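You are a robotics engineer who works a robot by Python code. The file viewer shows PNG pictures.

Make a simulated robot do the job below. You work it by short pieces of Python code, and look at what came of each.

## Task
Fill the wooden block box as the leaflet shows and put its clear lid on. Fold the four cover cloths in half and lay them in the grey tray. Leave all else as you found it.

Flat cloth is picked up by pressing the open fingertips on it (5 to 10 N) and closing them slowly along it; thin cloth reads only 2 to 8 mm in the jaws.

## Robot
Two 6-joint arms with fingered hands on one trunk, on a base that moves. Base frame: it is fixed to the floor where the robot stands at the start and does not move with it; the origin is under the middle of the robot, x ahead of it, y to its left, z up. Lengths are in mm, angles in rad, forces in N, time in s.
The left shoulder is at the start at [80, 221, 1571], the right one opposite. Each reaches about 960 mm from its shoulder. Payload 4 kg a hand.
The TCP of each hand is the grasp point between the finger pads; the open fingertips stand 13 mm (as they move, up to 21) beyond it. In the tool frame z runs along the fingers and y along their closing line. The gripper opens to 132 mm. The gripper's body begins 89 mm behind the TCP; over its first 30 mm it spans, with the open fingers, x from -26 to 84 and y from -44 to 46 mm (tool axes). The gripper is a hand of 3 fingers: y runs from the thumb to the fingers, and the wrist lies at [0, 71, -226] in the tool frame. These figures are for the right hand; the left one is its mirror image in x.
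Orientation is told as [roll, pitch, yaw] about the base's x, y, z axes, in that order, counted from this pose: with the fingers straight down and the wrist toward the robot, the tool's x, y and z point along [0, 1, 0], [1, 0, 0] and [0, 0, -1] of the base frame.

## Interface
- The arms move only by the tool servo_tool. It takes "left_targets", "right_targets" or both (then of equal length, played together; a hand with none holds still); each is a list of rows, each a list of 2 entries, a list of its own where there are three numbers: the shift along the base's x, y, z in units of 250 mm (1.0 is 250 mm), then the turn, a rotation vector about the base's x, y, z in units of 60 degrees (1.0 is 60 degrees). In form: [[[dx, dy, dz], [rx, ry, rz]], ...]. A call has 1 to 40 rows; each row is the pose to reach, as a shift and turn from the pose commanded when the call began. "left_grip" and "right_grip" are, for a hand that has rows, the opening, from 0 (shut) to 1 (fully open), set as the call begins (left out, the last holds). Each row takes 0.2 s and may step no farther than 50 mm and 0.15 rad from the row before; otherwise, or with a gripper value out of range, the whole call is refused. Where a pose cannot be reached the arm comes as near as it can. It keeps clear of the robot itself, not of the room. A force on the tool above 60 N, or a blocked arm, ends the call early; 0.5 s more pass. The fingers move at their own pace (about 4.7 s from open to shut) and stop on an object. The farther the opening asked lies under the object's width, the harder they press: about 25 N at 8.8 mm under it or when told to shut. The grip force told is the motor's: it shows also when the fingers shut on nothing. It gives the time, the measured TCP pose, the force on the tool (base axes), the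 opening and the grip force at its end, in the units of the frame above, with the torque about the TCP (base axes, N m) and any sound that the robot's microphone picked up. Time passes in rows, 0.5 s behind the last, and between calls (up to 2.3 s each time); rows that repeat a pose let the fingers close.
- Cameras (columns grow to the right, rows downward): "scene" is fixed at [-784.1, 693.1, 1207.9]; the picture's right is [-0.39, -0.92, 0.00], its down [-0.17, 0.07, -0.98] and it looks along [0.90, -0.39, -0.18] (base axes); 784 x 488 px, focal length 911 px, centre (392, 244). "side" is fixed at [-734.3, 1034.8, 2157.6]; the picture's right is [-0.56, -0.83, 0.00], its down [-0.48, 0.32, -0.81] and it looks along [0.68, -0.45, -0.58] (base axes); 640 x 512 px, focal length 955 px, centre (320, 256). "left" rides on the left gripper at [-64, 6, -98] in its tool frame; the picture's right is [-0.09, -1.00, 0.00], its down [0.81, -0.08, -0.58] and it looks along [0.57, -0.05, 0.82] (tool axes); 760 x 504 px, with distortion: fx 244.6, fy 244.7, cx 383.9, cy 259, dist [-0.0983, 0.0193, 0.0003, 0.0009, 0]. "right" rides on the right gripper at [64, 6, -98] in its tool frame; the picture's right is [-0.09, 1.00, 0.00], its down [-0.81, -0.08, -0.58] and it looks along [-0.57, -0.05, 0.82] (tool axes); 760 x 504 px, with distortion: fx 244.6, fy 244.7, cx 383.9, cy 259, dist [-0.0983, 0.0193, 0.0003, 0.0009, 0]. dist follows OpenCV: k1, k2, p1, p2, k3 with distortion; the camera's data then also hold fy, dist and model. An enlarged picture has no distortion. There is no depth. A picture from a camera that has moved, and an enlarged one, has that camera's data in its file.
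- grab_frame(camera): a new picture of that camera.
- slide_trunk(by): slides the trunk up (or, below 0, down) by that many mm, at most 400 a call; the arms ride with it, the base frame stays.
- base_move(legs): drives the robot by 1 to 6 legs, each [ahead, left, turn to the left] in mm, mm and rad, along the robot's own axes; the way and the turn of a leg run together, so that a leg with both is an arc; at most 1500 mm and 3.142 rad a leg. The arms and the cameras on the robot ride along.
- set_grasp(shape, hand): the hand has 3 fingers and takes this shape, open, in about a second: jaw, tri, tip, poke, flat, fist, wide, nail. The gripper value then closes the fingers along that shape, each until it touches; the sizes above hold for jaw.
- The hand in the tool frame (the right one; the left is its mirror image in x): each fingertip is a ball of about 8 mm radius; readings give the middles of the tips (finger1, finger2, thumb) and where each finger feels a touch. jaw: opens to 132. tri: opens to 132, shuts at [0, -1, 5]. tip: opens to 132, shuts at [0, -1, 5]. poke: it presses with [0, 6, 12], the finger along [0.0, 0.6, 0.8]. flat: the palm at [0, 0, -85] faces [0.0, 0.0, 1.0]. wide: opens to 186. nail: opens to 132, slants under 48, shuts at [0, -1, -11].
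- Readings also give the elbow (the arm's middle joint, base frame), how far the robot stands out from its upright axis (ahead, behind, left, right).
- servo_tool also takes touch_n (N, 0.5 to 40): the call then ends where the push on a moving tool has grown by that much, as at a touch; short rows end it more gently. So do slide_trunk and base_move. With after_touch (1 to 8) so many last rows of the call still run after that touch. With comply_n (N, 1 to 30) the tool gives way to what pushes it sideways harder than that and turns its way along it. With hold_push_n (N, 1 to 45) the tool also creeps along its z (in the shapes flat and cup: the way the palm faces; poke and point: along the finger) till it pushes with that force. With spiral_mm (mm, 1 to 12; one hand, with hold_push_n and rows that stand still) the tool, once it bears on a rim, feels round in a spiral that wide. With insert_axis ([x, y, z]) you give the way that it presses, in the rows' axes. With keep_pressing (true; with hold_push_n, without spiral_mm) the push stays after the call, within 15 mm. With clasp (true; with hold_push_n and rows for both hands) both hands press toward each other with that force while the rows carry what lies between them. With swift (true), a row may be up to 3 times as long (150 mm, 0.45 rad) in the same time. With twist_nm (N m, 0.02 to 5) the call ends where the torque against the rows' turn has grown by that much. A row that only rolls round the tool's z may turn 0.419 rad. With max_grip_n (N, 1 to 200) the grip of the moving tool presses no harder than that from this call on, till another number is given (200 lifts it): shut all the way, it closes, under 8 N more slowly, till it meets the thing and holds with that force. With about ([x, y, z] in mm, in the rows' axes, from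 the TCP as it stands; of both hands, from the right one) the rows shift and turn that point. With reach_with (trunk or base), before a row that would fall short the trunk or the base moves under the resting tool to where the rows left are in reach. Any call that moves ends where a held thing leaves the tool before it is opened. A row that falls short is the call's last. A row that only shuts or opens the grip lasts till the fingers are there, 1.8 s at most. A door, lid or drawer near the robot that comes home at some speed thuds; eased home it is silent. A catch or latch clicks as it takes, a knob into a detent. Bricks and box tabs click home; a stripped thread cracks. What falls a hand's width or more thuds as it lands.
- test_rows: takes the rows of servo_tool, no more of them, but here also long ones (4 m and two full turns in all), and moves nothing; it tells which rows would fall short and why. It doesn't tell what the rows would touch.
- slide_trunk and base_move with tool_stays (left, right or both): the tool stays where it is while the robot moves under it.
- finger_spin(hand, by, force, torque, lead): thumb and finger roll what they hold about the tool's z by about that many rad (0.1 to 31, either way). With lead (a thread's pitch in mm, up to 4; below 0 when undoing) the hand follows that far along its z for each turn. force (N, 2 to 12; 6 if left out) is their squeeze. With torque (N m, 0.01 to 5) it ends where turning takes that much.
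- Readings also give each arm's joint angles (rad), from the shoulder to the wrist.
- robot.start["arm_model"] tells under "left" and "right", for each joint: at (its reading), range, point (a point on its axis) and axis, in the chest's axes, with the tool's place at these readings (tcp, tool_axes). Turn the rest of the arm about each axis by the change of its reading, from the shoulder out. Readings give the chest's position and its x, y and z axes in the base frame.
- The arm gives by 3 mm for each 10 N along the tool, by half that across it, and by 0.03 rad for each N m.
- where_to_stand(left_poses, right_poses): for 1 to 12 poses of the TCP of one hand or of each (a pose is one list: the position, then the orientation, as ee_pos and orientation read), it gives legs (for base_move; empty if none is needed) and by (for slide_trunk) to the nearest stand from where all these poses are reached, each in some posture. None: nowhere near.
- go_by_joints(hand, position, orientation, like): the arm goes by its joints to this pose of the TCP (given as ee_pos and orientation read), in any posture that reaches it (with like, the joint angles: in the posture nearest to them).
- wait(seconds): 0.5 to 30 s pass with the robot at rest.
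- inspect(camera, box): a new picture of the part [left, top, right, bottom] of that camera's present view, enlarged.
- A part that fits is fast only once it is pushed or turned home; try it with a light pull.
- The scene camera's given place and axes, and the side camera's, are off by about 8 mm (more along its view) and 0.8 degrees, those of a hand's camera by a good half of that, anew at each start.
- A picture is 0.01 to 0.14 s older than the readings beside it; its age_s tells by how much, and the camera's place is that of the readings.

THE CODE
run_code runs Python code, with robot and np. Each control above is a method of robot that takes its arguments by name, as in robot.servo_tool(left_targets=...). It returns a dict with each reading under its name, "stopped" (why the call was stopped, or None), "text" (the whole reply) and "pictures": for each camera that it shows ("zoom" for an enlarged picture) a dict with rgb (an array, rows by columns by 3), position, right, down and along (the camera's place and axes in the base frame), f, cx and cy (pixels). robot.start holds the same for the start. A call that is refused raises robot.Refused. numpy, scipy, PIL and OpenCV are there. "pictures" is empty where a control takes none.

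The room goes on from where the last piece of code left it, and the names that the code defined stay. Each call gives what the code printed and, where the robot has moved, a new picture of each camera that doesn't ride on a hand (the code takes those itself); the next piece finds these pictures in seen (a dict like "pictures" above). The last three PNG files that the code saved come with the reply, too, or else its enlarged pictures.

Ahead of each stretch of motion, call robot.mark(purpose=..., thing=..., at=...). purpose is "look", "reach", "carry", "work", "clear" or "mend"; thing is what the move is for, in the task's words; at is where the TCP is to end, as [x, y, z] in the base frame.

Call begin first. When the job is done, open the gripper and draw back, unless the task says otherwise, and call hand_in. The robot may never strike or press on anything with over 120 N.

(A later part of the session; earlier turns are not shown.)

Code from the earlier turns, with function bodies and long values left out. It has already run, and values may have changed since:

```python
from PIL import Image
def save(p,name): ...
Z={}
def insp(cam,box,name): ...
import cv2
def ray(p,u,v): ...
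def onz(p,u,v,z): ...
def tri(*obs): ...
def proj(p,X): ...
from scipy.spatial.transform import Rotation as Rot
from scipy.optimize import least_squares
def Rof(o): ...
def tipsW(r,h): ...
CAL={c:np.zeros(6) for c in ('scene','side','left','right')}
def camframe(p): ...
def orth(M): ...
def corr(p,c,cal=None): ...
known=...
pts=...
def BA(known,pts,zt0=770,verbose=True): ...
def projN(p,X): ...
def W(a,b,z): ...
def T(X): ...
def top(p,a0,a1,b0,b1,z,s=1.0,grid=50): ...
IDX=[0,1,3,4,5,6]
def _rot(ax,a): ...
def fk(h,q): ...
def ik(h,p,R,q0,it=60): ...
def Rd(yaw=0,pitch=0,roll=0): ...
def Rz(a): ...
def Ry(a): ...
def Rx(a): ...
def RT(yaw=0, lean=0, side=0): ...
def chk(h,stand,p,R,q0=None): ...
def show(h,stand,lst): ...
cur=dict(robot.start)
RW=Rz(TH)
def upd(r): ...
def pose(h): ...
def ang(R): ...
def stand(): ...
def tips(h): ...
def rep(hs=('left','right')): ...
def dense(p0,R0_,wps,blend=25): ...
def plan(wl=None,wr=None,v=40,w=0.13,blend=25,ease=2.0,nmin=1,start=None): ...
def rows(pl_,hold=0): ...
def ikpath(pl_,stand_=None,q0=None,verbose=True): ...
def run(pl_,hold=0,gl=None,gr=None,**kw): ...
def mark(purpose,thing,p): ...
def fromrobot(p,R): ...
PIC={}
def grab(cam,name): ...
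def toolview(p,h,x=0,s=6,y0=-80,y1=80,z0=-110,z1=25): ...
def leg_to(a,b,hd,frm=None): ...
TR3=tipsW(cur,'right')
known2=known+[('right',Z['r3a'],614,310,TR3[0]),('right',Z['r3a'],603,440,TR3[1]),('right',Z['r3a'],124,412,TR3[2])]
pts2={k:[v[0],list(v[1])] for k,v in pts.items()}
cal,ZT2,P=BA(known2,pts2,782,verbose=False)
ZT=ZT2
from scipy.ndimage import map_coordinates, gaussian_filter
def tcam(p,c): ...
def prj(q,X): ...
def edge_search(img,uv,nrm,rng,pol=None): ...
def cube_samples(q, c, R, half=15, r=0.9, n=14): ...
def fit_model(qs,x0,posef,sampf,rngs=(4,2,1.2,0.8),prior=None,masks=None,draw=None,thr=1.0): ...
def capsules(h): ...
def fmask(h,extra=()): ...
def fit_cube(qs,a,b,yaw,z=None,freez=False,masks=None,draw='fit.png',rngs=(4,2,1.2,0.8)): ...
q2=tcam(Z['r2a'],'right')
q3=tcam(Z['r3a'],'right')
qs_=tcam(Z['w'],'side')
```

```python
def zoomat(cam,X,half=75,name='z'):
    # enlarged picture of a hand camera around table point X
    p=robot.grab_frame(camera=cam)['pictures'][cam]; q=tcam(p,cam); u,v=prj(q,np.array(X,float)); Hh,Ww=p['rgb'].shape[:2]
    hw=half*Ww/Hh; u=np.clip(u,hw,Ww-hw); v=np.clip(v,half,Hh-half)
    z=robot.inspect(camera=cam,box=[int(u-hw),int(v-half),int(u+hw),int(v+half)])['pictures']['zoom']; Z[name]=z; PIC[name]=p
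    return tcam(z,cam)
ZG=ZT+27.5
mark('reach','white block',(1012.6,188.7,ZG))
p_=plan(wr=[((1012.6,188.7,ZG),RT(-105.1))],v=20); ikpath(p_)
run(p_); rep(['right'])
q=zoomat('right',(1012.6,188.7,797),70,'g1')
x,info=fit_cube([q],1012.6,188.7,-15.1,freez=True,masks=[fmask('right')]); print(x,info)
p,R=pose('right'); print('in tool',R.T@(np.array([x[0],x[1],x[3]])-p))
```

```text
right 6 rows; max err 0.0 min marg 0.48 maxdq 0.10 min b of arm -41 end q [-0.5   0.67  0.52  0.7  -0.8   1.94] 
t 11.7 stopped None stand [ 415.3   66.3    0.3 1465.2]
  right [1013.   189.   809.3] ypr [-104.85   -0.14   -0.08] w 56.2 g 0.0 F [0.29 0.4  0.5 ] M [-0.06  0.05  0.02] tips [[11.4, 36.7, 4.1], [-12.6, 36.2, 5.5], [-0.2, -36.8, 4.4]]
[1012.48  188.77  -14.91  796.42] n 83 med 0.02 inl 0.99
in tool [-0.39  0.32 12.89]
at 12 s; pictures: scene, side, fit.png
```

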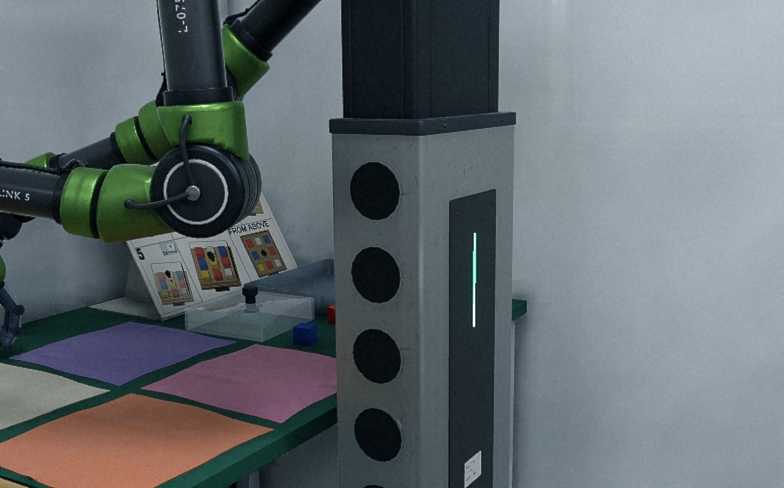

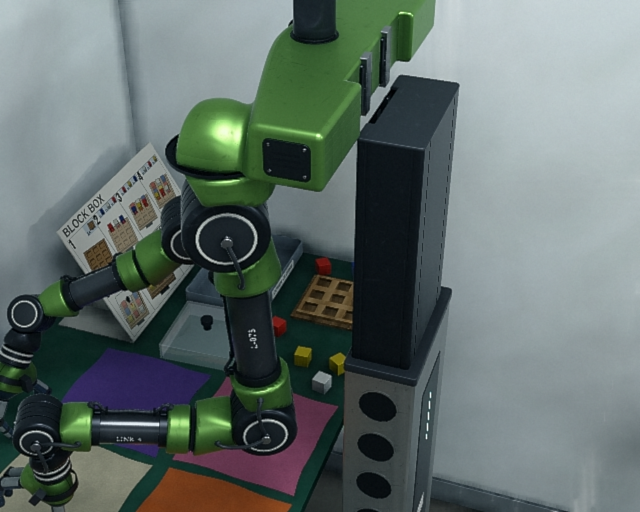

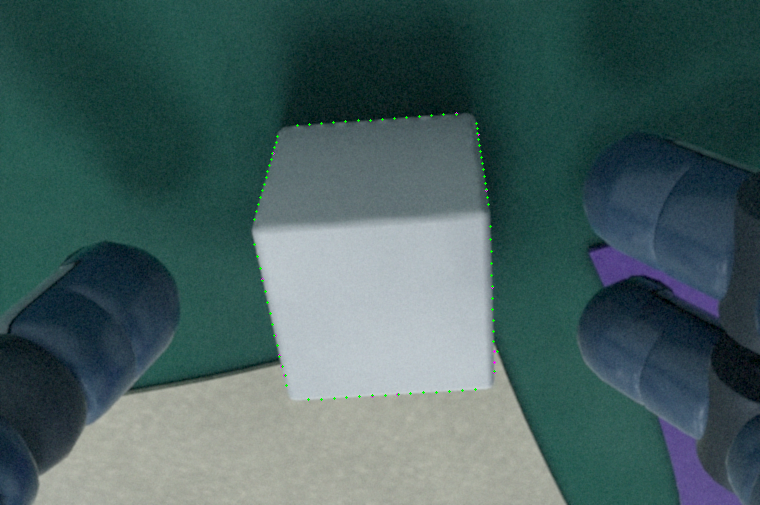

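```python
ZERO=[[0,0,0],[0,0,0]]
def grip(h,w,n=1,**kw):
    return upd(robot.servo_tool(**{h+'_targets':[ZERO]*n,h+'_grip':float(w/132)},**kw))
def inhand(h='right',name='ih',x0=None):
    p,R=pose(h); q=zoomat(h,p+R@[0,0,12.5],70,name)
    x0=[0,0,12.5,0,0,0] if x0 is None else x0
    x,info=fit_model([q],x0,lambda x:(p+R@x[:3],R@Rot.from_rotvec(np.radians(x[3:])).as_matrix()),cube_samples,masks=[fmask(h)],draw='fit.png',prior=lambda x:np.array(x[3:5])*0.1)
    print('in hand',x,info); return x
r=grip('right',0,max_grip_n=15); print(r['text']); 
IH=inhand()
```

```text
clock: 13.9
left_ee_pos: [433.4, 839.6, 879.6]
left_orientation: [0.0, -0.63, 0.628]
left_wrist_force: [0.4, -2.1, -0.4]
left_mean force: [0.37, -1.99, -0.47]
left_torque: [0.26, -0.02, 0.16]
left_width: 55.8
left_grasp_force: 0.0
left_shape: jaw
left_fingertips: [[-12.2, 35.8, 5.3], [12.0, 36.0, 4.4], [-0.2, -36.3, 3.4]]
left_joint angles: [0.457, -0.204, 0.0, 1.927, -0.03, -1.78, -0.471]
left_elbow: [213.0, 487.0, 1090.0]
right_ee_pos: [707.3, 748.5, 809.1]
right_orientation: [-0.002, -0.002, -1.201]
right_wrist_force: [-0.3, 0.6, 0.2]
right_mean force: [-0.19, 0.58, 0.37]
right_torque: [-0.1, -0.03, 0.01]
right_width: 28.0
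right_grasp_force: 15.1
right_shape: jaw
right_fingertips: [[12.3, 21.5, 4.9], [-12.1, 21.3, 4.8], [-0.8, -20.4, 2.9]]
right_touch: [[11.9, 16.3, 5.7], [-11.9, 14.8, 5.3], [0.3, -13.3, 3.5]]
right_joint angles: [-0.501, 0.665, 0.0, 0.543, 0.693, -0.812, 1.95]
right_elbow: [603.0, 404.0, 1194.0]
right joints allow a turn about the tool's z of: [0.524, -0.175]
trunk travel left (down, up): [-718.0, 122.0]
robot x, y, heading: [296.8, 298.0, 0.634]
stands out: [680.0, 290.0, 410.0, 320.0]
chest position: [299.2, 299.8, 1465.2]
chest axes: [[0.8044, 0.5941, -0.0022], [-0.5941, 0.8044, -0.001], [0.0012, 0.0021, 1.0]]
in hand [ 0.07  0.44 12.24  1.41  0.43 -0.18] n 49 med 0.02 inl 0.98
at 14 s; pictures: scene, side, fit.png
```

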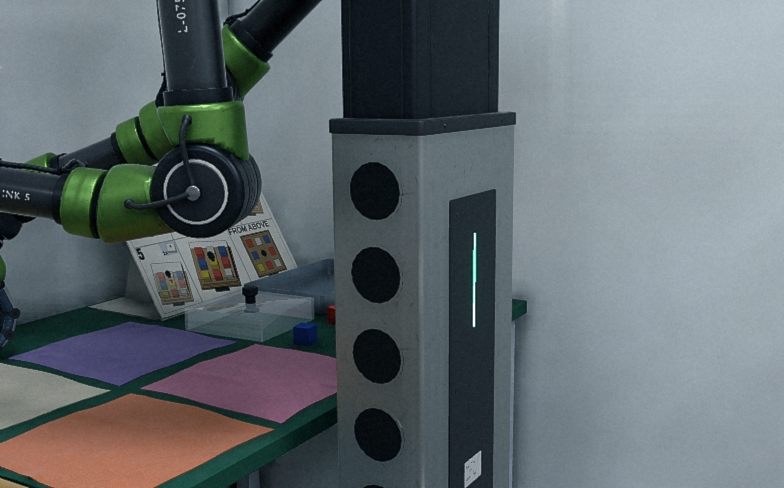

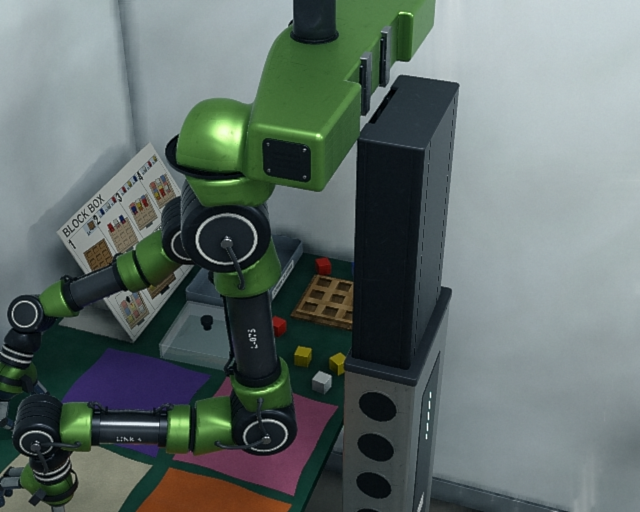

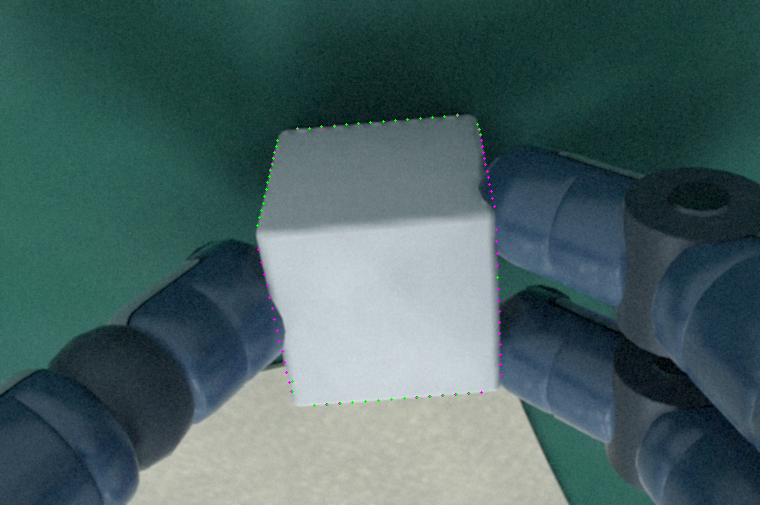

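```python
def show2(h,stand_,lst):
    out=[]
    for nm,a,b,y,zs in lst:
        s=f'{nm:7s} y{y:4.0f}'
        for z in zs:
            q,e,m,ps=chk(h,stand_,(a,b,z),RT(y)); s+=f' | z{z} e{e:4.0f} m{m:5.2f}'
        print(s,q[IDX],'minb',ps[2:,1].min().round(0))
for SB in [(260,-238,0,1580),(270,-238,0,1565)]:
  print(SB)
  show2('right',SB,[(n,a,b,y,(860,845,810)) for n,a,b,y in [('blueR',551,-533,27),('redR1',637,-517,35),('redR3',496,-521,7),('redR3',496,-521,97),('FR',617,-461,0),('FM',617,-411,-90),('FL',617,-361,0),('MR',567,-461,90),('NR',517,-461,90),('NL',517,-361,90),('redL',660,-265,75),('redL',660,-265,-15),('blueL',641,-136,8),('blueL',641,-136,98),('y1',570,-192,93),('y2',488,-193,58),('w',504,-125,80)]]+[('lid',788,-181,y,(900,850)) for y in (0,90,-90,-45)]+[('lidbox',567,-411,y,(900,860)) for y in (0,90,-90,-45)])
```

```text
(260, -238, 0, 1580)
blueR   y  27 | z860 e   0 m 0.11 | z845 e   0 m 0.15 | z810 e   0 m 0.25 [ 0.15 -0.16  1.33 -0.39 -1.75 -0.58] minb -521.0
redR1   y  35 | z860 e   0 m 0.12 | z845 e   0 m 0.17 | z810 e   0 m 0.28 [ 0.05  0.05  1.1  -0.41 -1.73 -0.61] minb -502.0
redR3   y   7 | z860 e   0 m 0.05 | z845 e   0 m 0.09 | z810 e   0 m 0.19 [ 0.23 -0.28  1.43 -0.23 -1.81 -0.33] minb -518.0
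redR3   y  97 | z860 e   0 m 0.61 | z845 e   0 m 0.63 | z810 e   0 m 0.68 [-0.05 -0.48  1.56 -0.77 -1.16 -1.29] minb -495.0
FR      y   0 | z860 e   8 m 0.00 | z845 e   0 m 0.03 | z810 e   0 m 0.15 [ 0.01  0.03  1.13 -0.   -1.86 -0.01] minb -461.0
FM      y -90 | z860 e   0 m 0.57 | z845 e   0 m 0.61 | z810 e   0 m 0.69 [ 0.08 -0.16  1.33  0.72 -1.32  1.25] minb -482.0
FL      y   0 | z860 e   0 m 0.01 | z845 e   0 m 0.06 | z810 e   0 m 0.18 [-0.28  0.07  1.08  0.18 -1.83  0.26] minb -442.0
MR      y  90 | z860 e   0 m 0.46 | z845 e   0 m 0.49 | z810 e   0 m 0.58 [-0.29 -0.26  1.42 -0.67 -1.43 -1.08] minb -477.0
NR      y  90 | z860 e   0 m 0.44 | z845 e   0 m 0.48 | z810 e   0 m 0.56 [-0.37 -0.38  1.5  -0.65 -1.45 -1.01] minb -496.0
NL      y  90 | z860 e   0 m 0.20 | z845 e   0 m 0.24 | z810 e   0 m 0.34 [-0.76 -0.25  1.4  -0.48 -1.67 -0.73] minb -497.0
redL    y  75 | z860 e   0 m 0.16 | z845 e   0 m 0.21 | z810 e   0 m 0.35 [-0.66  0.29  0.77 -0.4  -1.65 -0.56] minb -370.0
redL    y -15 | z860 e   0 m 0.18 | z845 e   0 m 0.23 | z810 e   0 m 0.36 [-0.43  0.29  0.79  0.42 -1.64  0.59] minb -400.0
blueL   y   8 | z860 e   0 m 0.27 | z845 e   0 m 0.36 | z810 e  26 m 0.39 [-0.73  0.49  0.52  0.36 -1.61  0.49] minb -318.0
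blueL   y  98 | z860 e   0 m 0.31 | z845 e   0 m 0.39 | z810 e  81 m 0.00 [-0.94  0.78  0.03 -0.48 -1.25 -0.49] minb -225.0
y1      y  93 | z860 e   0 m 0.14 | z845 e   0 m 0.19 | z810 e   0 m 0.32 [-0.98  0.21  0.89 -0.4  -1.69 -0.57] minb -362.0
y2      y  58 | z860 e   4 m 0.00 | z845 e   0 m 0.04 | z810 e   0 m 0.17 [-1.06  0.11  1.03  0.03 -1.84  0.04] minb -390.0
w       y  80 | z860 e   0 m 0.06 | z845 e   0 m 0.12 | z810 e   0 m 0.28 [-1.16  0.35  0.69 -0.15 -1.72 -0.21] minb -308.0
lid     y   0 | z900 e  27 m 0.24 | z850 e  58 m 0.29 [-0.49  0.65  0.43  0.29 -1.71  0.43] minb -337.0
lid     y  90 | z900 e   6 m 0.14 | z850 e  44 m 0.40 [-0.66  0.63  0.43 -0.5  -1.55 -0.77] minb -303.0
lid     y -90 | z900 e   0 m 0.90 | z850 e   0 m 0.59 [-0.43  0.47  0.62  0.81 -0.94  1.56] minb -372.0
lid     y -45 | z900 e   0 m 0.50 | z850 e  27 m 0.00 [-0.43  0.81  0.03  0.68 -1.21  0.85] minb -335.0
lidbox  y   0 | z900 e  52 m 0.00 | z860 e   5 m 0.00 [-0.16 -0.16  1.49  0.11 -2.01  0.17] minb -462.0
lidbox  y  90 | z900 e   0 m 0.25 | z860 e   0 m 0.34 [-0.48 -0.28  1.59 -0.61 -1.67 -1.04] minb -489.0
lidbox  y -90 | z900 e   0 m 0.50 | z860 e   0 m 0.58 [ 0.1  -0.35  1.64  0.7  -1.43  1.32] minb -482.0
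lidbox  y -45 | z900 e   0 m 0.07 | z860 e   0 m 0.18 [ 0.01 -0.22  1.54  0.49 -1.83  0.78] minb -461.0
(270, -238, 0, 1565)
blueR   y  27 | z860 e   0 m 0.08 | z845 e   0 m 0.12 | z810 e   0 m 0.22 [ 0.16 -0.21  1.42 -0.4  -1.79 -0.6 ] minb -521.0
redR1   y  35 | z860 e   0 m 0.08 | z845 e   0 m 0.12 | z810 e   0 m 0.23 [ 0.05 -0.    1.21 -0.42 -1.78 -0.63] minb -502.0
redR3   y   7 | z860 e   0 m 0.02 | z845 e   0 m 0.06 | z810 e   0 m 0.16 [ 0.24 -0.32  1.51 -0.24 -1.85 -0.35] minb -518.0
redR3   y  97 | z860 e   0 m 0.57 | z845 e   0 m 0.59 | z810 e   0 m 0.63 [-0.06 -0.52  1.63 -0.76 -1.19 -1.31] minb -495.0
FR      y   0 | z860 e  27 m 0.00 | z845 e   8 m 0.00 | z810 e   0 m 0.09 [ 0.01 -0.02  1.24 -0.   -1.92 -0.01] minb -461.0
FM      y -90 | z860 e   0 m 0.54 | z845 e   0 m 0.57 | z810 e   0 m 0.65 [ 0.09 -0.21  1.42  0.72 -1.35  1.27] minb -482.0
FL      y   0 | z860 e  15 m 0.00 | z845 e   0 m 0.01 | z810 e   0 m 0.12 [-0.28  0.02  1.19  0.19 -1.89  0.28] minb -447.0
MR      y  90 | z860 e   0 m 0.42 | z845 e   0 m 0.46 | z810 e   0 m 0.54 [-0.31 -0.31  1.5  -0.66 -1.47 -1.1 ] minb -482.0
NR      y  90 | z860 e   0 m 0.41 | z845 e   0 m 0.44 | z810 e   0 m 0.52 [-0.39 -0.42  1.58 -0.64 -1.49 -1.02] minb -504.0
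NL      y  90 | z860 e   0 m 0.16 | z845 e   0 m 0.19 | z810 e   0 m 0.29 [-0.79 -0.28  1.48 -0.47 -1.72 -0.72] minb -508.0
redL    y  75 | z860 e   0 m 0.10 | z845 e   0 m 0.15 | z810 e   0 m 0.27 [-0.68  0.23  0.92 -0.39 -1.73 -0.58] minb -382.0
redL    y -15 | z860 e   0 m 0.12 | z845 e   0 m 0.17 | z810 e   0 m 0.29 [-0.44  0.22  0.94  0.43 -1.72  0.64] minb -409.0
blueL   y   8 | z860 e   0 m 0.19 | z845 e   0 m 0.25 | z810 e   1 m 0.13 [-0.75  0.67  0.17  0.38 -1.45  0.44] minb -281.0
blueL   y  98 | z860 e   0 m 0.23 | z845 e   0 m 0.29 | z810 e   0 m 0.39 [-0.95  0.53  0.43 -0.46 -1.51 -0.6 ] minb -276.0
y1      y  93 | z860 e   0 m 0.08 | z845 e   0 m 0.13 | z810 e   0 m 0.25 [-1.    0.16  1.01 -0.39 -1.76 -0.58] minb -375.0
y2      y  58 | z860 e  23 m 0.00 | z845 e   4 m 0.00 | z810 e   0 m 0.11 [-1.08  0.07  1.13  0.05 -1.9   0.07] minb -402.0
w       y  80 | z860 e   0 m 0.00 | z845 e   0 m 0.05 | z810 e   0 m 0.20 [-1.18  0.29  0.84 -0.14 -1.81 -0.2 ] minb -326.0
lid     y   0 | z900 e  66 m 0.00 | z850 e  43 m 0.28 [-0.5   0.65  0.45  0.3  -1.73  0.44] minb -335.0
lid     y  90 | z900 e   0 m 0.36 | z850 e  27 m 0.40 [-0.67  0.64  0.43 -0.51 -1.56 -0.76] minb -300.0
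lid     y -90 | z900 e   0 m 0.85 | z850 e   0 m 0.78 [-0.44  0.39  0.81  0.76 -1.01  1.66] minb -383.0
lid     y -45 | z900 e   0 m 0.45 | z850 e  98 m 0.00 [-0.44  0.89  0.03  0.71 -1.15  0.8 ] minb -325.0
lidbox  y   0 | z900 e  69 m 0.00 | z860 e  21 m 0.00 [-0.17 -0.2   1.57  0.12 -2.01  0.18] minb -465.0
lidbox  y  90 | z900 e   0 m 0.21 | z860 e   0 m 0.30 [-0.5  -0.31  1.66 -0.6  -1.71 -1.04] minb -497.0
lidbox  y -90 | z900 e   0 m 0.47 | z860 e   0 m 0.55 [ 0.11 -0.39  1.72  0.7  -1.46  1.34] minb -482.0
lidbox  y -45 | z900 e   0 m 0.04 | z860 e   0 m 0.14 [ 0.01 -0.26  1.62  0.49 -1.87  0.8 ] minb -461.0
at 14 s; pictures: none, as the robot has not moved
```

```python
for SB in [(300,-238,0,1582)]:
  print(SB)
  show2('right',SB,[(n,a,b,y,(860,845,810)) for n,a,b,y in [('blueR',551,-533,27),('redR1',637,-517,35),('redR3',496,-521,7),('FR',617,-461,0),('FM',617,-411,-90),('FL',617,-361,0),('MR',567,-461,90),('NR',517,-461,90),('NM',517,-411,90),('NL',517,-361,90),('redL',660,-265,75),('blueL',641,-136,-82),('blueL',641,-136,98),('y1',570,-192,93),('y2',488,-193,58),('w',504,-125,80)]]+[('lid',788,-181,y,(900,850)) for y in (90,110,-90)]+[('lidbox',567,-411,y,(900,860)) for y in (90,110,-90)])
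```

```text
(300, -238, 0, 1582)
blueR   y  27 | z860 e   0 m 0.15 | z845 e   0 m 0.19 | z810 e   0 m 0.28 [ 0.18 -0.26  1.41 -0.41 -1.73 -0.59] minb -521.0
redR1   y  35 | z860 e   0 m 0.13 | z845 e   0 m 0.17 | z810 e   0 m 0.28 [ 0.06 -0.06  1.22 -0.41 -1.73 -0.61] minb -502.0
redR3   y   7 | z860 e   0 m 0.10 | z845 e   0 m 0.14 | z810 e   0 m 0.24 [ 0.28 -0.37  1.48 -0.26 -1.77 -0.37] minb -518.0
FR      y   0 | z860 e   6 m 0.00 | z845 e   0 m 0.03 | z810 e   0 m 0.14 [ 0.01 -0.08  1.24 -0.   -1.86 -0.01] minb -461.0
FM      y -90 | z860 e   0 m 0.58 | z845 e   0 m 0.62 | z810 e   0 m 0.70 [ 0.1  -0.26  1.41  0.72 -1.31  1.22] minb -482.0
FL      y   0 | z860 e   0 m 0.02 | z845 e   0 m 0.06 | z810 e   0 m 0.18 [-0.31 -0.04  1.2   0.2  -1.83  0.29] minb -452.0
MR      y  90 | z860 e   0 m 0.45 | z845 e   0 m 0.49 | z810 e   0 m 0.57 [-0.35 -0.35  1.48 -0.65 -1.44 -1.02] minb -491.0
NR      y  90 | z860 e   0 m 0.43 | z845 e   0 m 0.46 | z810 e   0 m 0.54 [-0.47 -0.46  1.54 -0.61 -1.47 -0.92] minb -518.0
NM      y  90 | z860 e   0 m 0.28 | z845 e   0 m 0.31 | z810 e   0 m 0.40 [-0.72 -0.39  1.5  -0.5  -1.61 -0.74] minb -531.0
NL      y  90 | z860 e   0 m 0.17 | z845 e   0 m 0.21 | z810 e   0 m 0.30 [-0.89 -0.31  1.45 -0.42 -1.7  -0.61] minb -520.0
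redL    y  75 | z860 e   0 m 0.12 | z845 e   0 m 0.17 | z810 e   0 m 0.29 [-0.72  0.19  0.93 -0.37 -1.71 -0.53] minb -388.0
blueL   y -82 | z860 e   0 m 1.02 | z845 e   0 m 1.06 | z810 e   0 m 1.00 [-0.75  0.1   1.04  0.77 -0.85  1.75] minb -408.0
blueL   y  98 | z860 e   0 m 0.24 | z845 e   0 m 0.31 | z810 e   0 m 0.34 [-1.    0.52  0.38 -0.43 -1.48 -0.54] minb -273.0
y1      y  93 | z860 e   0 m 0.10 | z845 e   0 m 0.15 | z810 e   0 m 0.27 [-1.07  0.15  0.98 -0.35 -1.73 -0.5 ] minb -378.0
y2      y  58 | z860 e   2 m 0.00 | z845 e   0 m 0.04 | z810 e   0 m 0.17 [-1.15  0.06  1.09  0.1  -1.84  0.13] minb -404.0
w       y  80 | z860 e   0 m 0.04 | z845 e   0 m 0.10 | z810 e   0 m 0.25 [-1.25  0.29  0.77 -0.09 -1.76 -0.13] minb -322.0
lid     y  90 | z900 e   0 m 0.32 | z850 e  22 m 0.40 [-0.71  0.6   0.43 -0.49 -1.54 -0.72] minb -300.0
lid     y 110 | z900 e   0 m 0.43 | z850 e   2 m 0.21 [-0.73  0.68  0.24 -0.66 -1.29 -0.88] minb -282.0
lid     y -90 | z900 e   0 m 0.88 | z850 e   0 m 0.83 [-0.47  0.32  0.87  0.76 -0.98  1.67] minb -389.0
lidbox  y  90 | z900 e   0 m 0.23 | z860 e   0 m 0.32 [-0.57 -0.36  1.65 -0.58 -1.69 -0.95] minb -511.0
lidbox  y 110 | z900 e   0 m 0.42 | z860 e   0 m 0.50 [-0.62 -0.42  1.68 -0.67 -1.5  -1.18] minb -526.0
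lidbox  y -90 | z900 e   0 m 0.51 | z860 e   0 m 0.60 [ 0.12 -0.44  1.7   0.7  -1.41  1.28] minb -482.0
at 14 s; pictures: none, as the robot has not moved
```

```python
mark('carry','white block',(1013,189,925))
upd(robot.slide_trunk(by=116)); rep(['right'])
lg=leg_to(255,-236,0); print(lg)
mark('carry','white block',(853,-114,925))
r=upd(robot.base_move(legs=[lg])); rep(); print(cur['stands out'])
grab('right','r4'); IH=inhand(x0=IH)
```

```text
t 16.1 stopped None stand [ 415.3   66.3    0.3 1580.7]
  right [1013.   190.   924.6] ypr [-104.85   -0.14   -0.08] w 28.0 g 15.2 F [ 0.04  0.22 -0.5 ] M [-0.02  0.01 -0.01] tips [[12.3, 21.5, 4.9], [-12.1, 21.3, 4.8], [-0.8, -20.4, 2.9]]
[-161.07622793317188, -301.94454541471, -0.004989826802723863]
t 19.2 stopped None stand [ 259.4 -239.1    0.3 1580.8]
  left [689.1 119.7 995.7] ypr [-0.37 36.1  -0.31] w 55.8 g 0.1 F [-1.07 -1.82 -1.1 ] M [ 0.19 -0.23  0.16] tips [[-12.2, 35.8, 5.3], [12.0, 36.0, 4.4], [-0.2, -36.3, 3.4]]
  right [ 856.  -115.4  924.8] ypr [-105.14   -0.17   -0.19] w 27.6 g 15.4 F [ 0.1 -0.2 -0.2] M [0.05 0.03 0.  ] tips [[12.3, 21.5, 4.9], [-12.1, 21.3, 4.8], [-0.8, -20.4, 2.9]]
[690.0, 290.0, 410.0, 320.0]
in hand [-0.36 -0.06 12.67  0.61  1.15  0.08] n 49 med 0.03 inl 1.00
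at 19 s; pictures: scene, side, r4.png, fit.png
```

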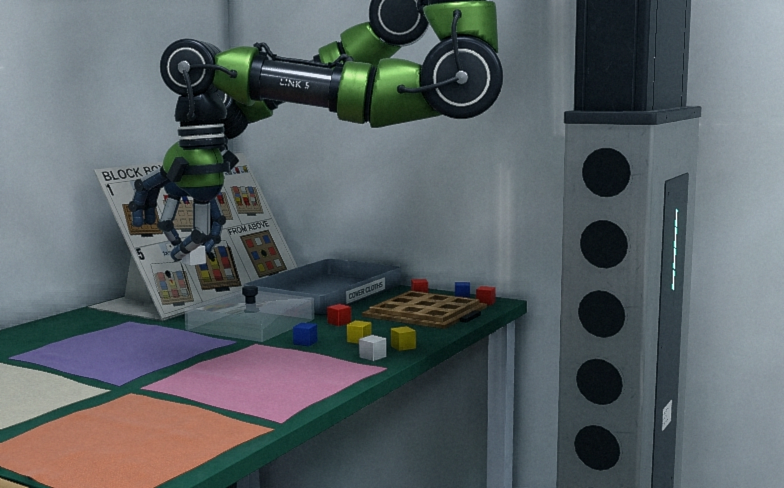

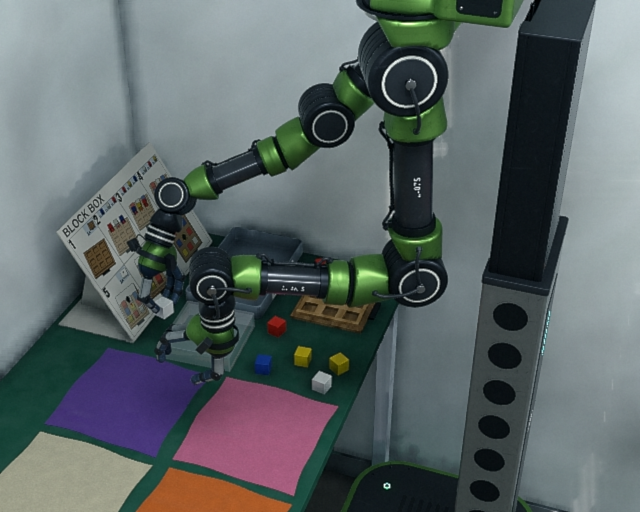

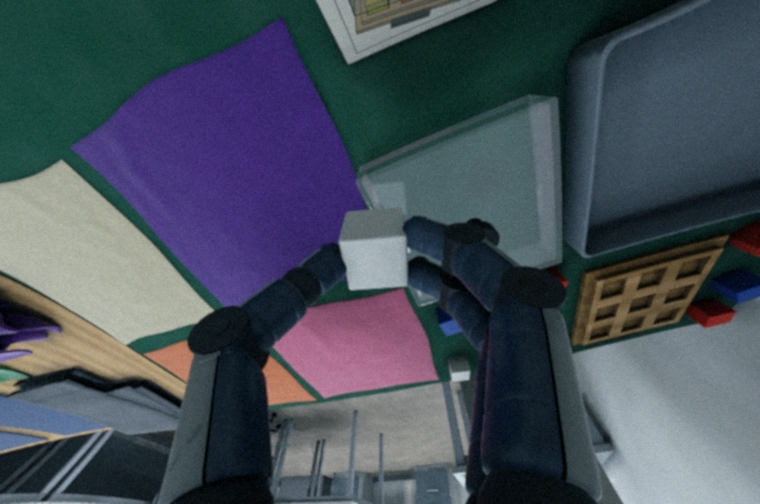

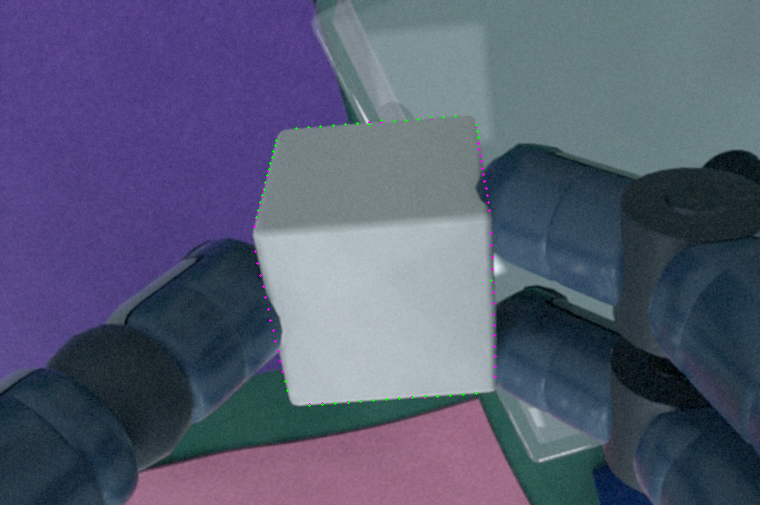

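```python
def box_samples_f(hp=16.2,skip=()):
    def f(q,c,R):
        S_=[];D_=[];N_=[]
        for i in (-1,0,1):
            for j in (-1,0,1):
                if (i,j) in skip: continue
                for ax in (0,1):
                    for s in (-1,1):
                        for t in np.linspace(-12,12,7):
                            X=np.array([50.*i,50.*j,0]); X[ax]+=s*hp; X[1-ax]+=t; d=np.zeros(3); d[1-ax]=1; n=np.zeros(3); n[ax]=s
                            S_.append(X);D_.append(d);N_.append(n)
        return np.array(S_),np.array(D_),np.array(N_),np.array([.7,.6,.4])
    return f
def fit_box(qs,x0,masks=None,freez=True,skip=(),hp=16.2,rngs=(3,2,1.2,0.8),draw='fitb.png'):
    if freez: return fit_model(qs,x0,lambda x:(np.array([x[0],x[1],x[3]]),Rz(np.radians(x[2]))),box_samples_f(hp,skip),rngs,masks=masks,draw=draw)
    return fit_model(qs,x0[:3],lambda x:(np.array([x[0],x[1],x0[3]]),Rz(np.radians(x[2]))),box_samples_f(hp,skip),rngs,masks=masks,draw=draw)
qa=tcam(Z['r1b'],'right'); qb=tcam(Z['d'],'scene'); qc=tcam(Z['j'],'side')
for hp in (15.8,16,16.3,16.6): print(hp,fit_box([qa],[567,-412,0,798],hp=hp))
print(fit_box([qb],[567,-412,0,798],freez=False),fit_box([qc],[567,-412,0,798],freez=False))
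BOX,info=fit_box([qa,qb],[567,-412,0,798]); print(BOX,info)
def pocket(i,j): return np.array([BOX[0],BOX[1],0])+Rz(np.radians(BOX[2]))@np.array([50.*i,50.*j,0])
pk=pocket(1,0)
p_=plan(wr=[((pk[0]+15,pk[1]+15,900),RT(-90),60),((pk[0],pk[1],836),RT(-90+BOX[2]))],v=42); ok,_=ikpath(p_)
if ok:
    mark('carry','white block',(pk[0],pk[1],817)); run(p_); rep(['right'])
    q=zoomat('right',(567,-411,798),125,'b1'); save(Z['b1'],'b1.png'); save(PIC['b1'],'b1f.png')
```

```text
15.8 (array([ 567.77, -412.82,    0.49,  799.64]), 'n 124 med 0.37 inl 0.51')
16 (array([ 567.62, -413.13,    0.46,  798.45]), 'n 127 med 0.17 inl 0.80')
16.3 (array([ 567.27, -413.6 ,    0.52,  796.87]), 'n 120 med 0.12 inl 0.84')
16.6 (array([ 566.93, -414.18,    0.53,  794.51]), 'n 110 med 0.31 inl 0.57')
(array([ 566.73, -409.83,    0.25]), 'n 237 med 0.17 inl 0.71') (array([ 567.22, -410.49,    0.5 ]), 'n 96 med 0.08 inl 0.94')
[ 567.43 -413.41    0.5   797.49] n 359 med 0.21 inl 0.77
right 12 rows; max err 0.0 min marg 0.56 maxdq 0.22 min b of arm -484 end q [ 0.09 -0.19  1.44  0.71 -1.39  1.29] 
t 22.9 stopped None stand [ 259.3 -239.     0.3 1580.8]
  right [ 617.1 -413.2  836.8] ypr [-89.55  -0.29   0.11] w 27.5 g 15.3 F [-0.32  0.24 -0.3 ] M [-0.03 -0.04  0.  ] tips [[12.3, 21.5, 4.9], [-12.1, 21.3, 4.8], [-0.8, -20.4, 2.9]]
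at 23 s; pictures: scene, side, fitb.png, b1.png, b1f.png
```

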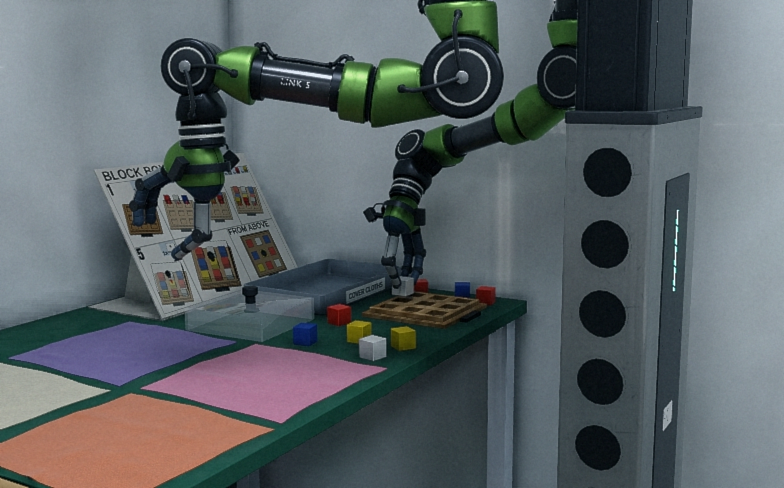

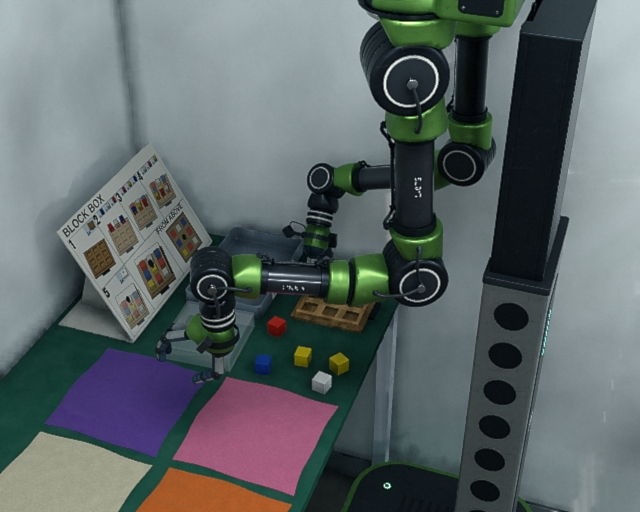

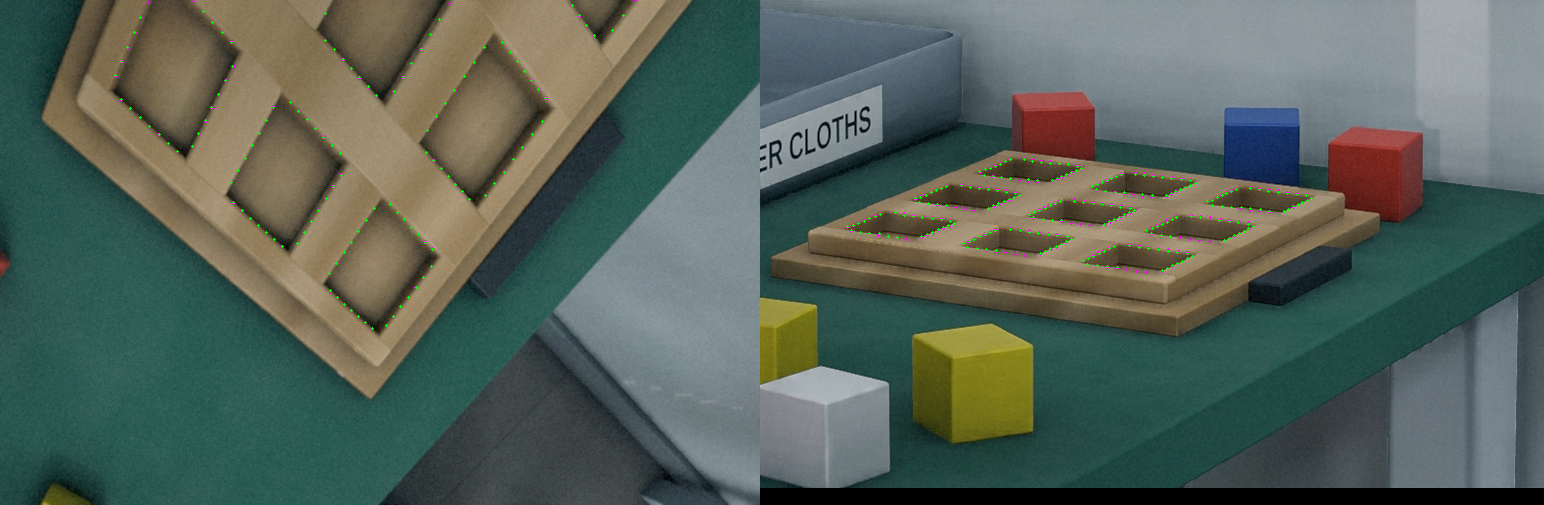

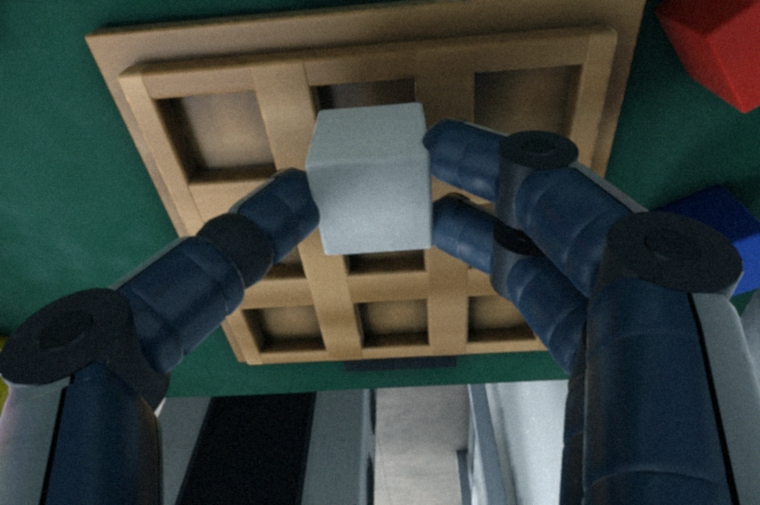

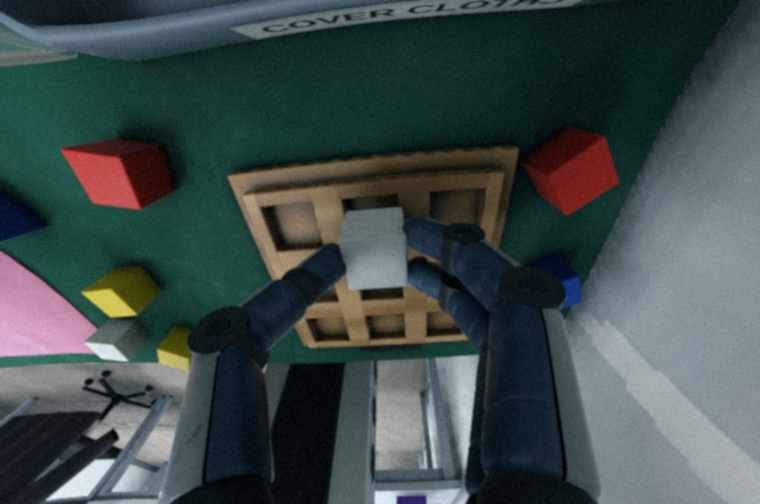

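```python
def held(IH,h='right'):
    p,R=pose(h); return p+R@IH[:3],R@Rot.from_rotvec(np.radians(IH[3:])).as_matrix()
IH=inhand(x0=IH); c,Rc=held(IH); print('block',c,ang(Rc))
m=fmask('right',[(c,Rc,(16.5,16.5,16.5))])
for hp in (16,16.25,16.5): print(hp,fit_box([q],BOX,masks=[m],hp=hp))
print(fit_box([q],BOX,masks=[m],freez=False))
qz=zoomat('right',(617,-412,798),85,'b1z')
print(fit_box([qz],BOX,masks=[m]),fit_box([qz],BOX,masks=[m],freez=False))
qsn=tcam(insp('scene',[365,235,455,315],'s3'),'scene')
for nm,a,b,y in [('redR1',637,-517,35),('redL',660,-265,-15)]:
    qq=zoomat('right',(a,b,797),70,nm); print(nm,fit_cube([qq],a,b,y,draw=None),fit_cube([qq],a,b,y,freez=True,draw=None))
```

```text
in hand [-0.24 -0.11 12.31  0.69  0.31  0.03] n 49 med 0.01 inl 1.00
block [ 616.77 -413.11  824.49] [-89.59   0.02   0.8 ]
16 (array([ 568.32, -410.92,    0.48,  797.55]), 'n 132 med 0.16 inl 0.92')
16.25 (array([ 567.95, -410.75,    0.46,  797.17]), 'n 132 med 0.11 inl 0.89')
16.5 (array([ 567.56, -410.51,    0.51,  796.82]), 'n 127 med 0.15 inl 0.94')
(array([ 568.19, -410.82,    0.46]), 'n 132 med 0.14 inl 0.92')
(array([ 567.97, -410.89,    0.47,  797.31]), 'n 60 med 0.10 inl 0.88') (array([ 568.07, -410.9 ,    0.45]), 'n 60 med 0.13 inl 0.92')
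redR1 (array([ 638.27, -515.48,   37.35]), 'n 77 med 0.25 inl 0.68') (array([ 637.93, -516.07,   37.2 ,  796.5 ]), 'n 76 med 0.21 inl 0.71')
redL (array([ 661.17, -265.27,   -8.65]), 'n 75 med 0.16 inl 0.77') (array([ 660.54, -261.5 ,  -12.67,  794.32]), 'n 71 med 0.20 inl 0.70')
at 23 s; pictures: fit.png, fitb.png, s3.png
```

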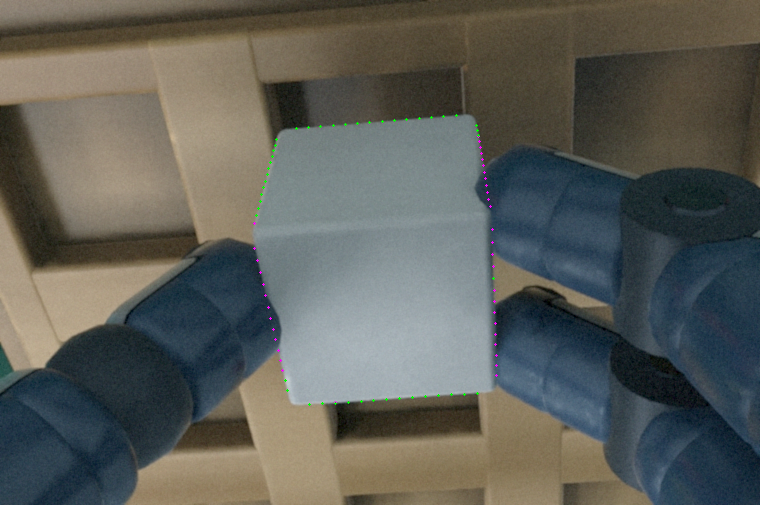

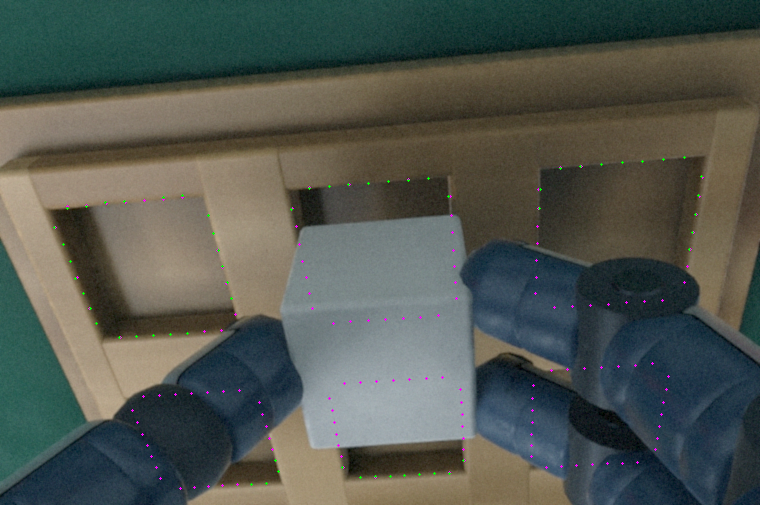

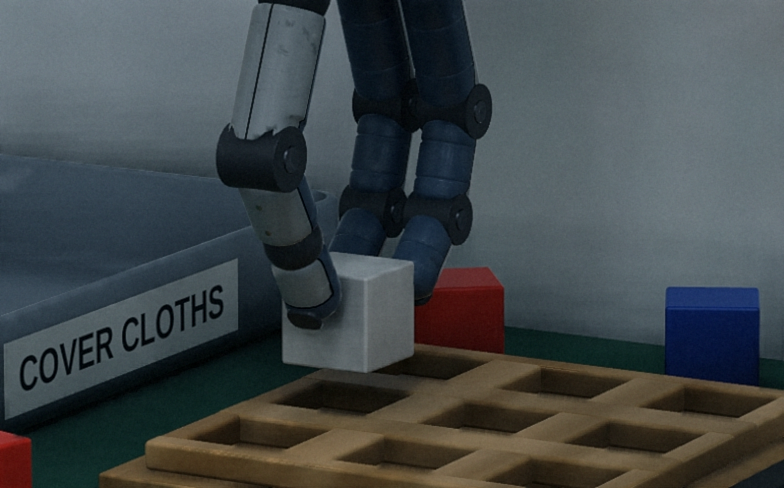

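```python
BOX=np.array([568.0,-410.85,0.46,797.3])
def lower_into(i,j,IH,zbot,touch=4,h='right'):
    # lower the held block so that its underside's middle ends over the pocket's middle, at height zbot
    p,R=pose(h); c,Rc=held(IH); bot=c+Rc@[0,0,15]; pk=pocket(i,j)
    dy=((BOX[2]-ang(Rc)[0])+45)%90-45; d=np.array([pk[0]-bot[0],pk[1]-bot[1],0]); dz=zbot-bot[2]
    R2=Rz(np.radians(dy))@R if abs(dy)>0.4 else R
    print('correction',d,'dyaw',round(dy,2),'dz',round(dz,1))
    zs=[]; z=0
    while z>dz+0.01:
        z=max(dz,z-(4.5 if bot[2]+z>BOX[3]+5 else 3)); zs.append(z)
    L=[(p+d*min(1,(k+1)/1.5)+[0,0,z],R2) for k,z in enumerate(zs)]
    r=run({h:L},touch_n=touch); c,Rc=held(IH); print('bottom now',c+Rc@[0,0,15]); rep([h]); return r
r=lower_into(1,0,IH,787.5)
IH=inhand(x0=IH); c,Rc=held(IH); print(c+Rc@[0,0,15],ang(Rc))
insp('scene',[365,245,455,320],'s3')
```

```text
correction [1.23 2.45 0.  ] dyaw 0.05 dz -22.0
bottom now [ 618.21 -411.1   789.09]
t 25.1 stopped stopped in row 7 (right hand): the force on the tool changed by as much as was asked; the commanded pose now lies on the row's line, as far along as the tool got stand [ 259.3 -239.     0.3 1580.8]
  right [ 618.5 -411.4  816.4] ypr [-89.55  -0.29   0.11] w 27.5 g 14.8 F [-0.52  0.13  2.  ] M [-0.02  0.03  0.  ] tips [[12.3, 21.5, 4.9], [-12.1, 21.3, 4.8], [-0.8, -20.4, 2.9]]
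in hand [ -3.46  -2.15  14.97   5.26 -11.09   2.88] n 49 med 0.05 inl 0.96
[ 612.02 -407.84  786.82] [-93.01 -11.27   5.63]
at 25 s; pictures: scene, side, fit.png, s3.png
```

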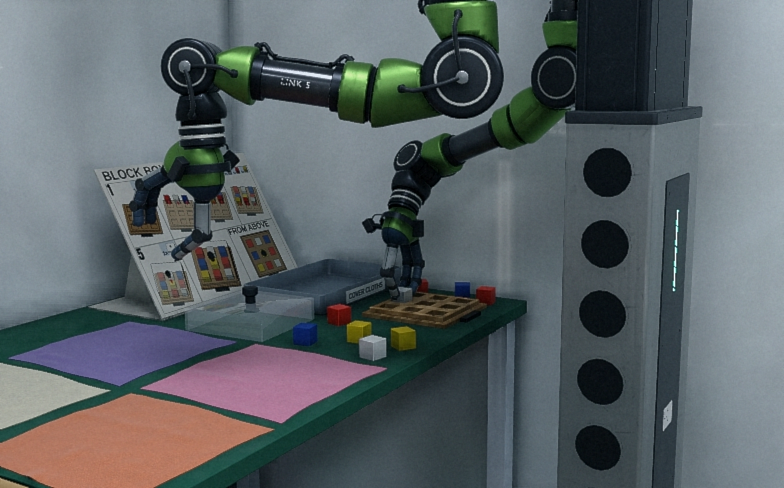

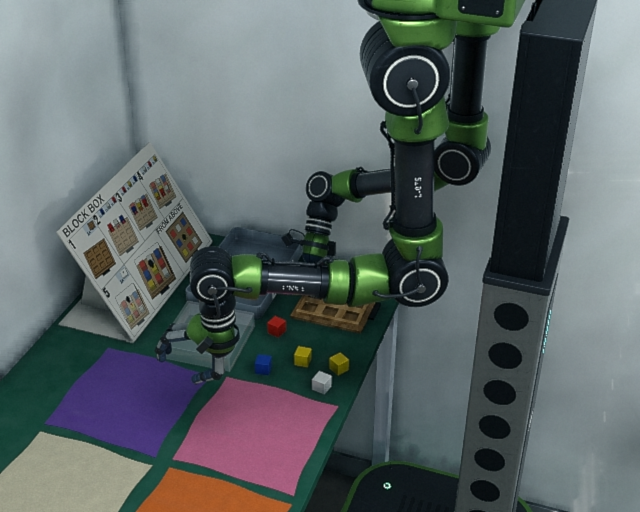

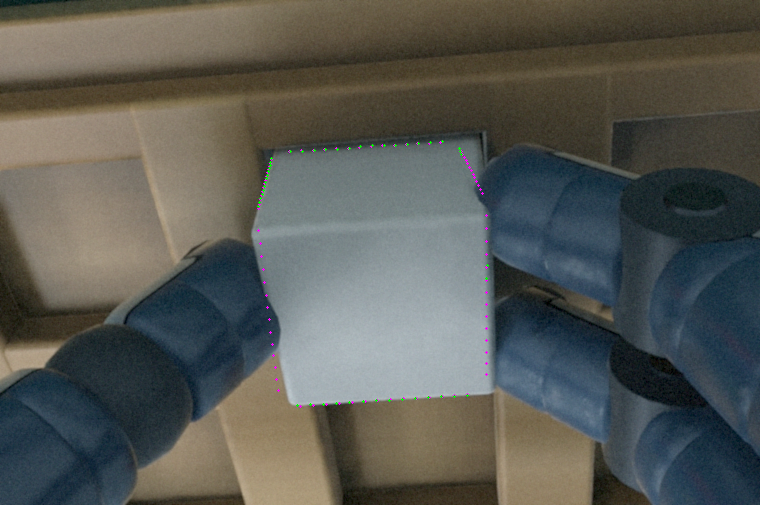

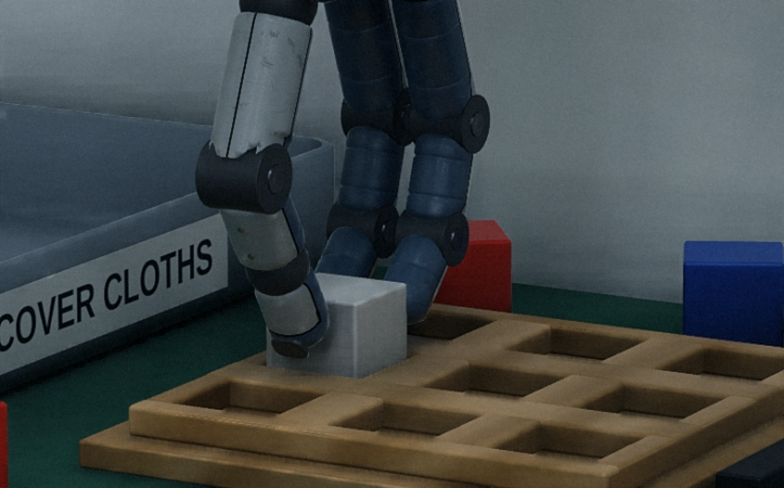

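```python
Image.fromarray(toolview(corr(Z['s3'],'scene'),'right',x=0,s=7,y0=-70,y1=70,z0=-60,z1=35)).save('t1.png')
BL={'blueL':[641,-136,8],'redL':[660,-265,-15],'y1':[570,-192,3],'y2':[488,-193,-32],'w':[504,-125,-10],'redR1':[637,-517,35],'blueR':[551,-533,27],'redR3':[496,-521,7]}
qr1=tcam(Z['r1a'],'right'); qln=tcam(Z['o'],'left'); qsj=tcam(Z['j'],'side'); qs1=tcam(Z['s1'],'side'); qsd=tcam(Z['d'],'scene')
for k,v in BL.items():
    qq=[qr1,qln,qsj] if v[1]>-400 else [qs1,qsd]
    print(k,[ (fit_cube([q_],*v,draw=None)) for q_ in qq])
```

```text
blueL [(array([ 641.29, -137.32,    2.17]), 'n 62 med 0.51 inl 0.42'), (array([ 640.8 , -137.66,    9.94]), 'n 77 med 0.20 inl 0.60'), (array([ 641.22, -139.85,   10.36]), 'n 84 med 0.06 inl 1.00')]
redL [(array([ 659.34, -264.66,  -14.18]), 'n 62 med 0.29 inl 0.56'), (array([ 662.28, -266.43,  -14.94]), 'n 63 med 0.26 inl 0.60'), (array([ 661.85, -267.95,  -13.92]), 'n 62 med 0.24 inl 0.68')]
y1 [(array([ 571.34, -195.44,    4.84]), 'n 84 med 0.22 inl 0.57'), (array([ 570.79, -194.58,    4.36]), 'n 84 med 0.16 inl 0.87'), (array([ 570.82, -192.97,    3.95]), 'n 76 med 0.07 inl 0.86')]
y2 [(array([ 487.49, -197.8 ,  -33.25]), 'n 70 med 0.29 inl 0.54'), (array([ 490.  , -194.61,  -32.48]), 'n 60 med 0.23 inl 0.70'), (array([ 489.69, -197.25,  -32.7 ]), 'n 84 med 0.02 inl 1.00')]
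w [(array([ 504.62, -127.29,   -3.53]), 'n 61 med 0.55 inl 0.44'), (array([ 505.55, -128.11,  -10.08]), 'n 76 med 0.24 inl 0.59'), (array([ 504.69, -129.69,  -10.44]), 'n 79 med 0.03 inl 0.95')]
redR1 [(array([ 641.54, -521.44,   38.5 ]), 'n 71 med 0.09 inl 0.87'), (array([ 639.15, -518.68,   37.35]), 'n 80 med 0.15 inl 0.89')]
blueR [(array([ 555.04, -537.21,   26.96]), 'n 84 med 0.10 inl 0.98'), (array([ 552.92, -535.13,   26.82]), 'n 79 med 0.13 inl 0.94')]
redR3 [(array([ 499.27, -525.56,    7.46]), 'n 84 med 0.04 inl 1.00'), (array([ 497.11, -523.08,    8.76]), 'n 81 med 0.13 inl 0.94')]
at 25 s; pictures: t1.png
```

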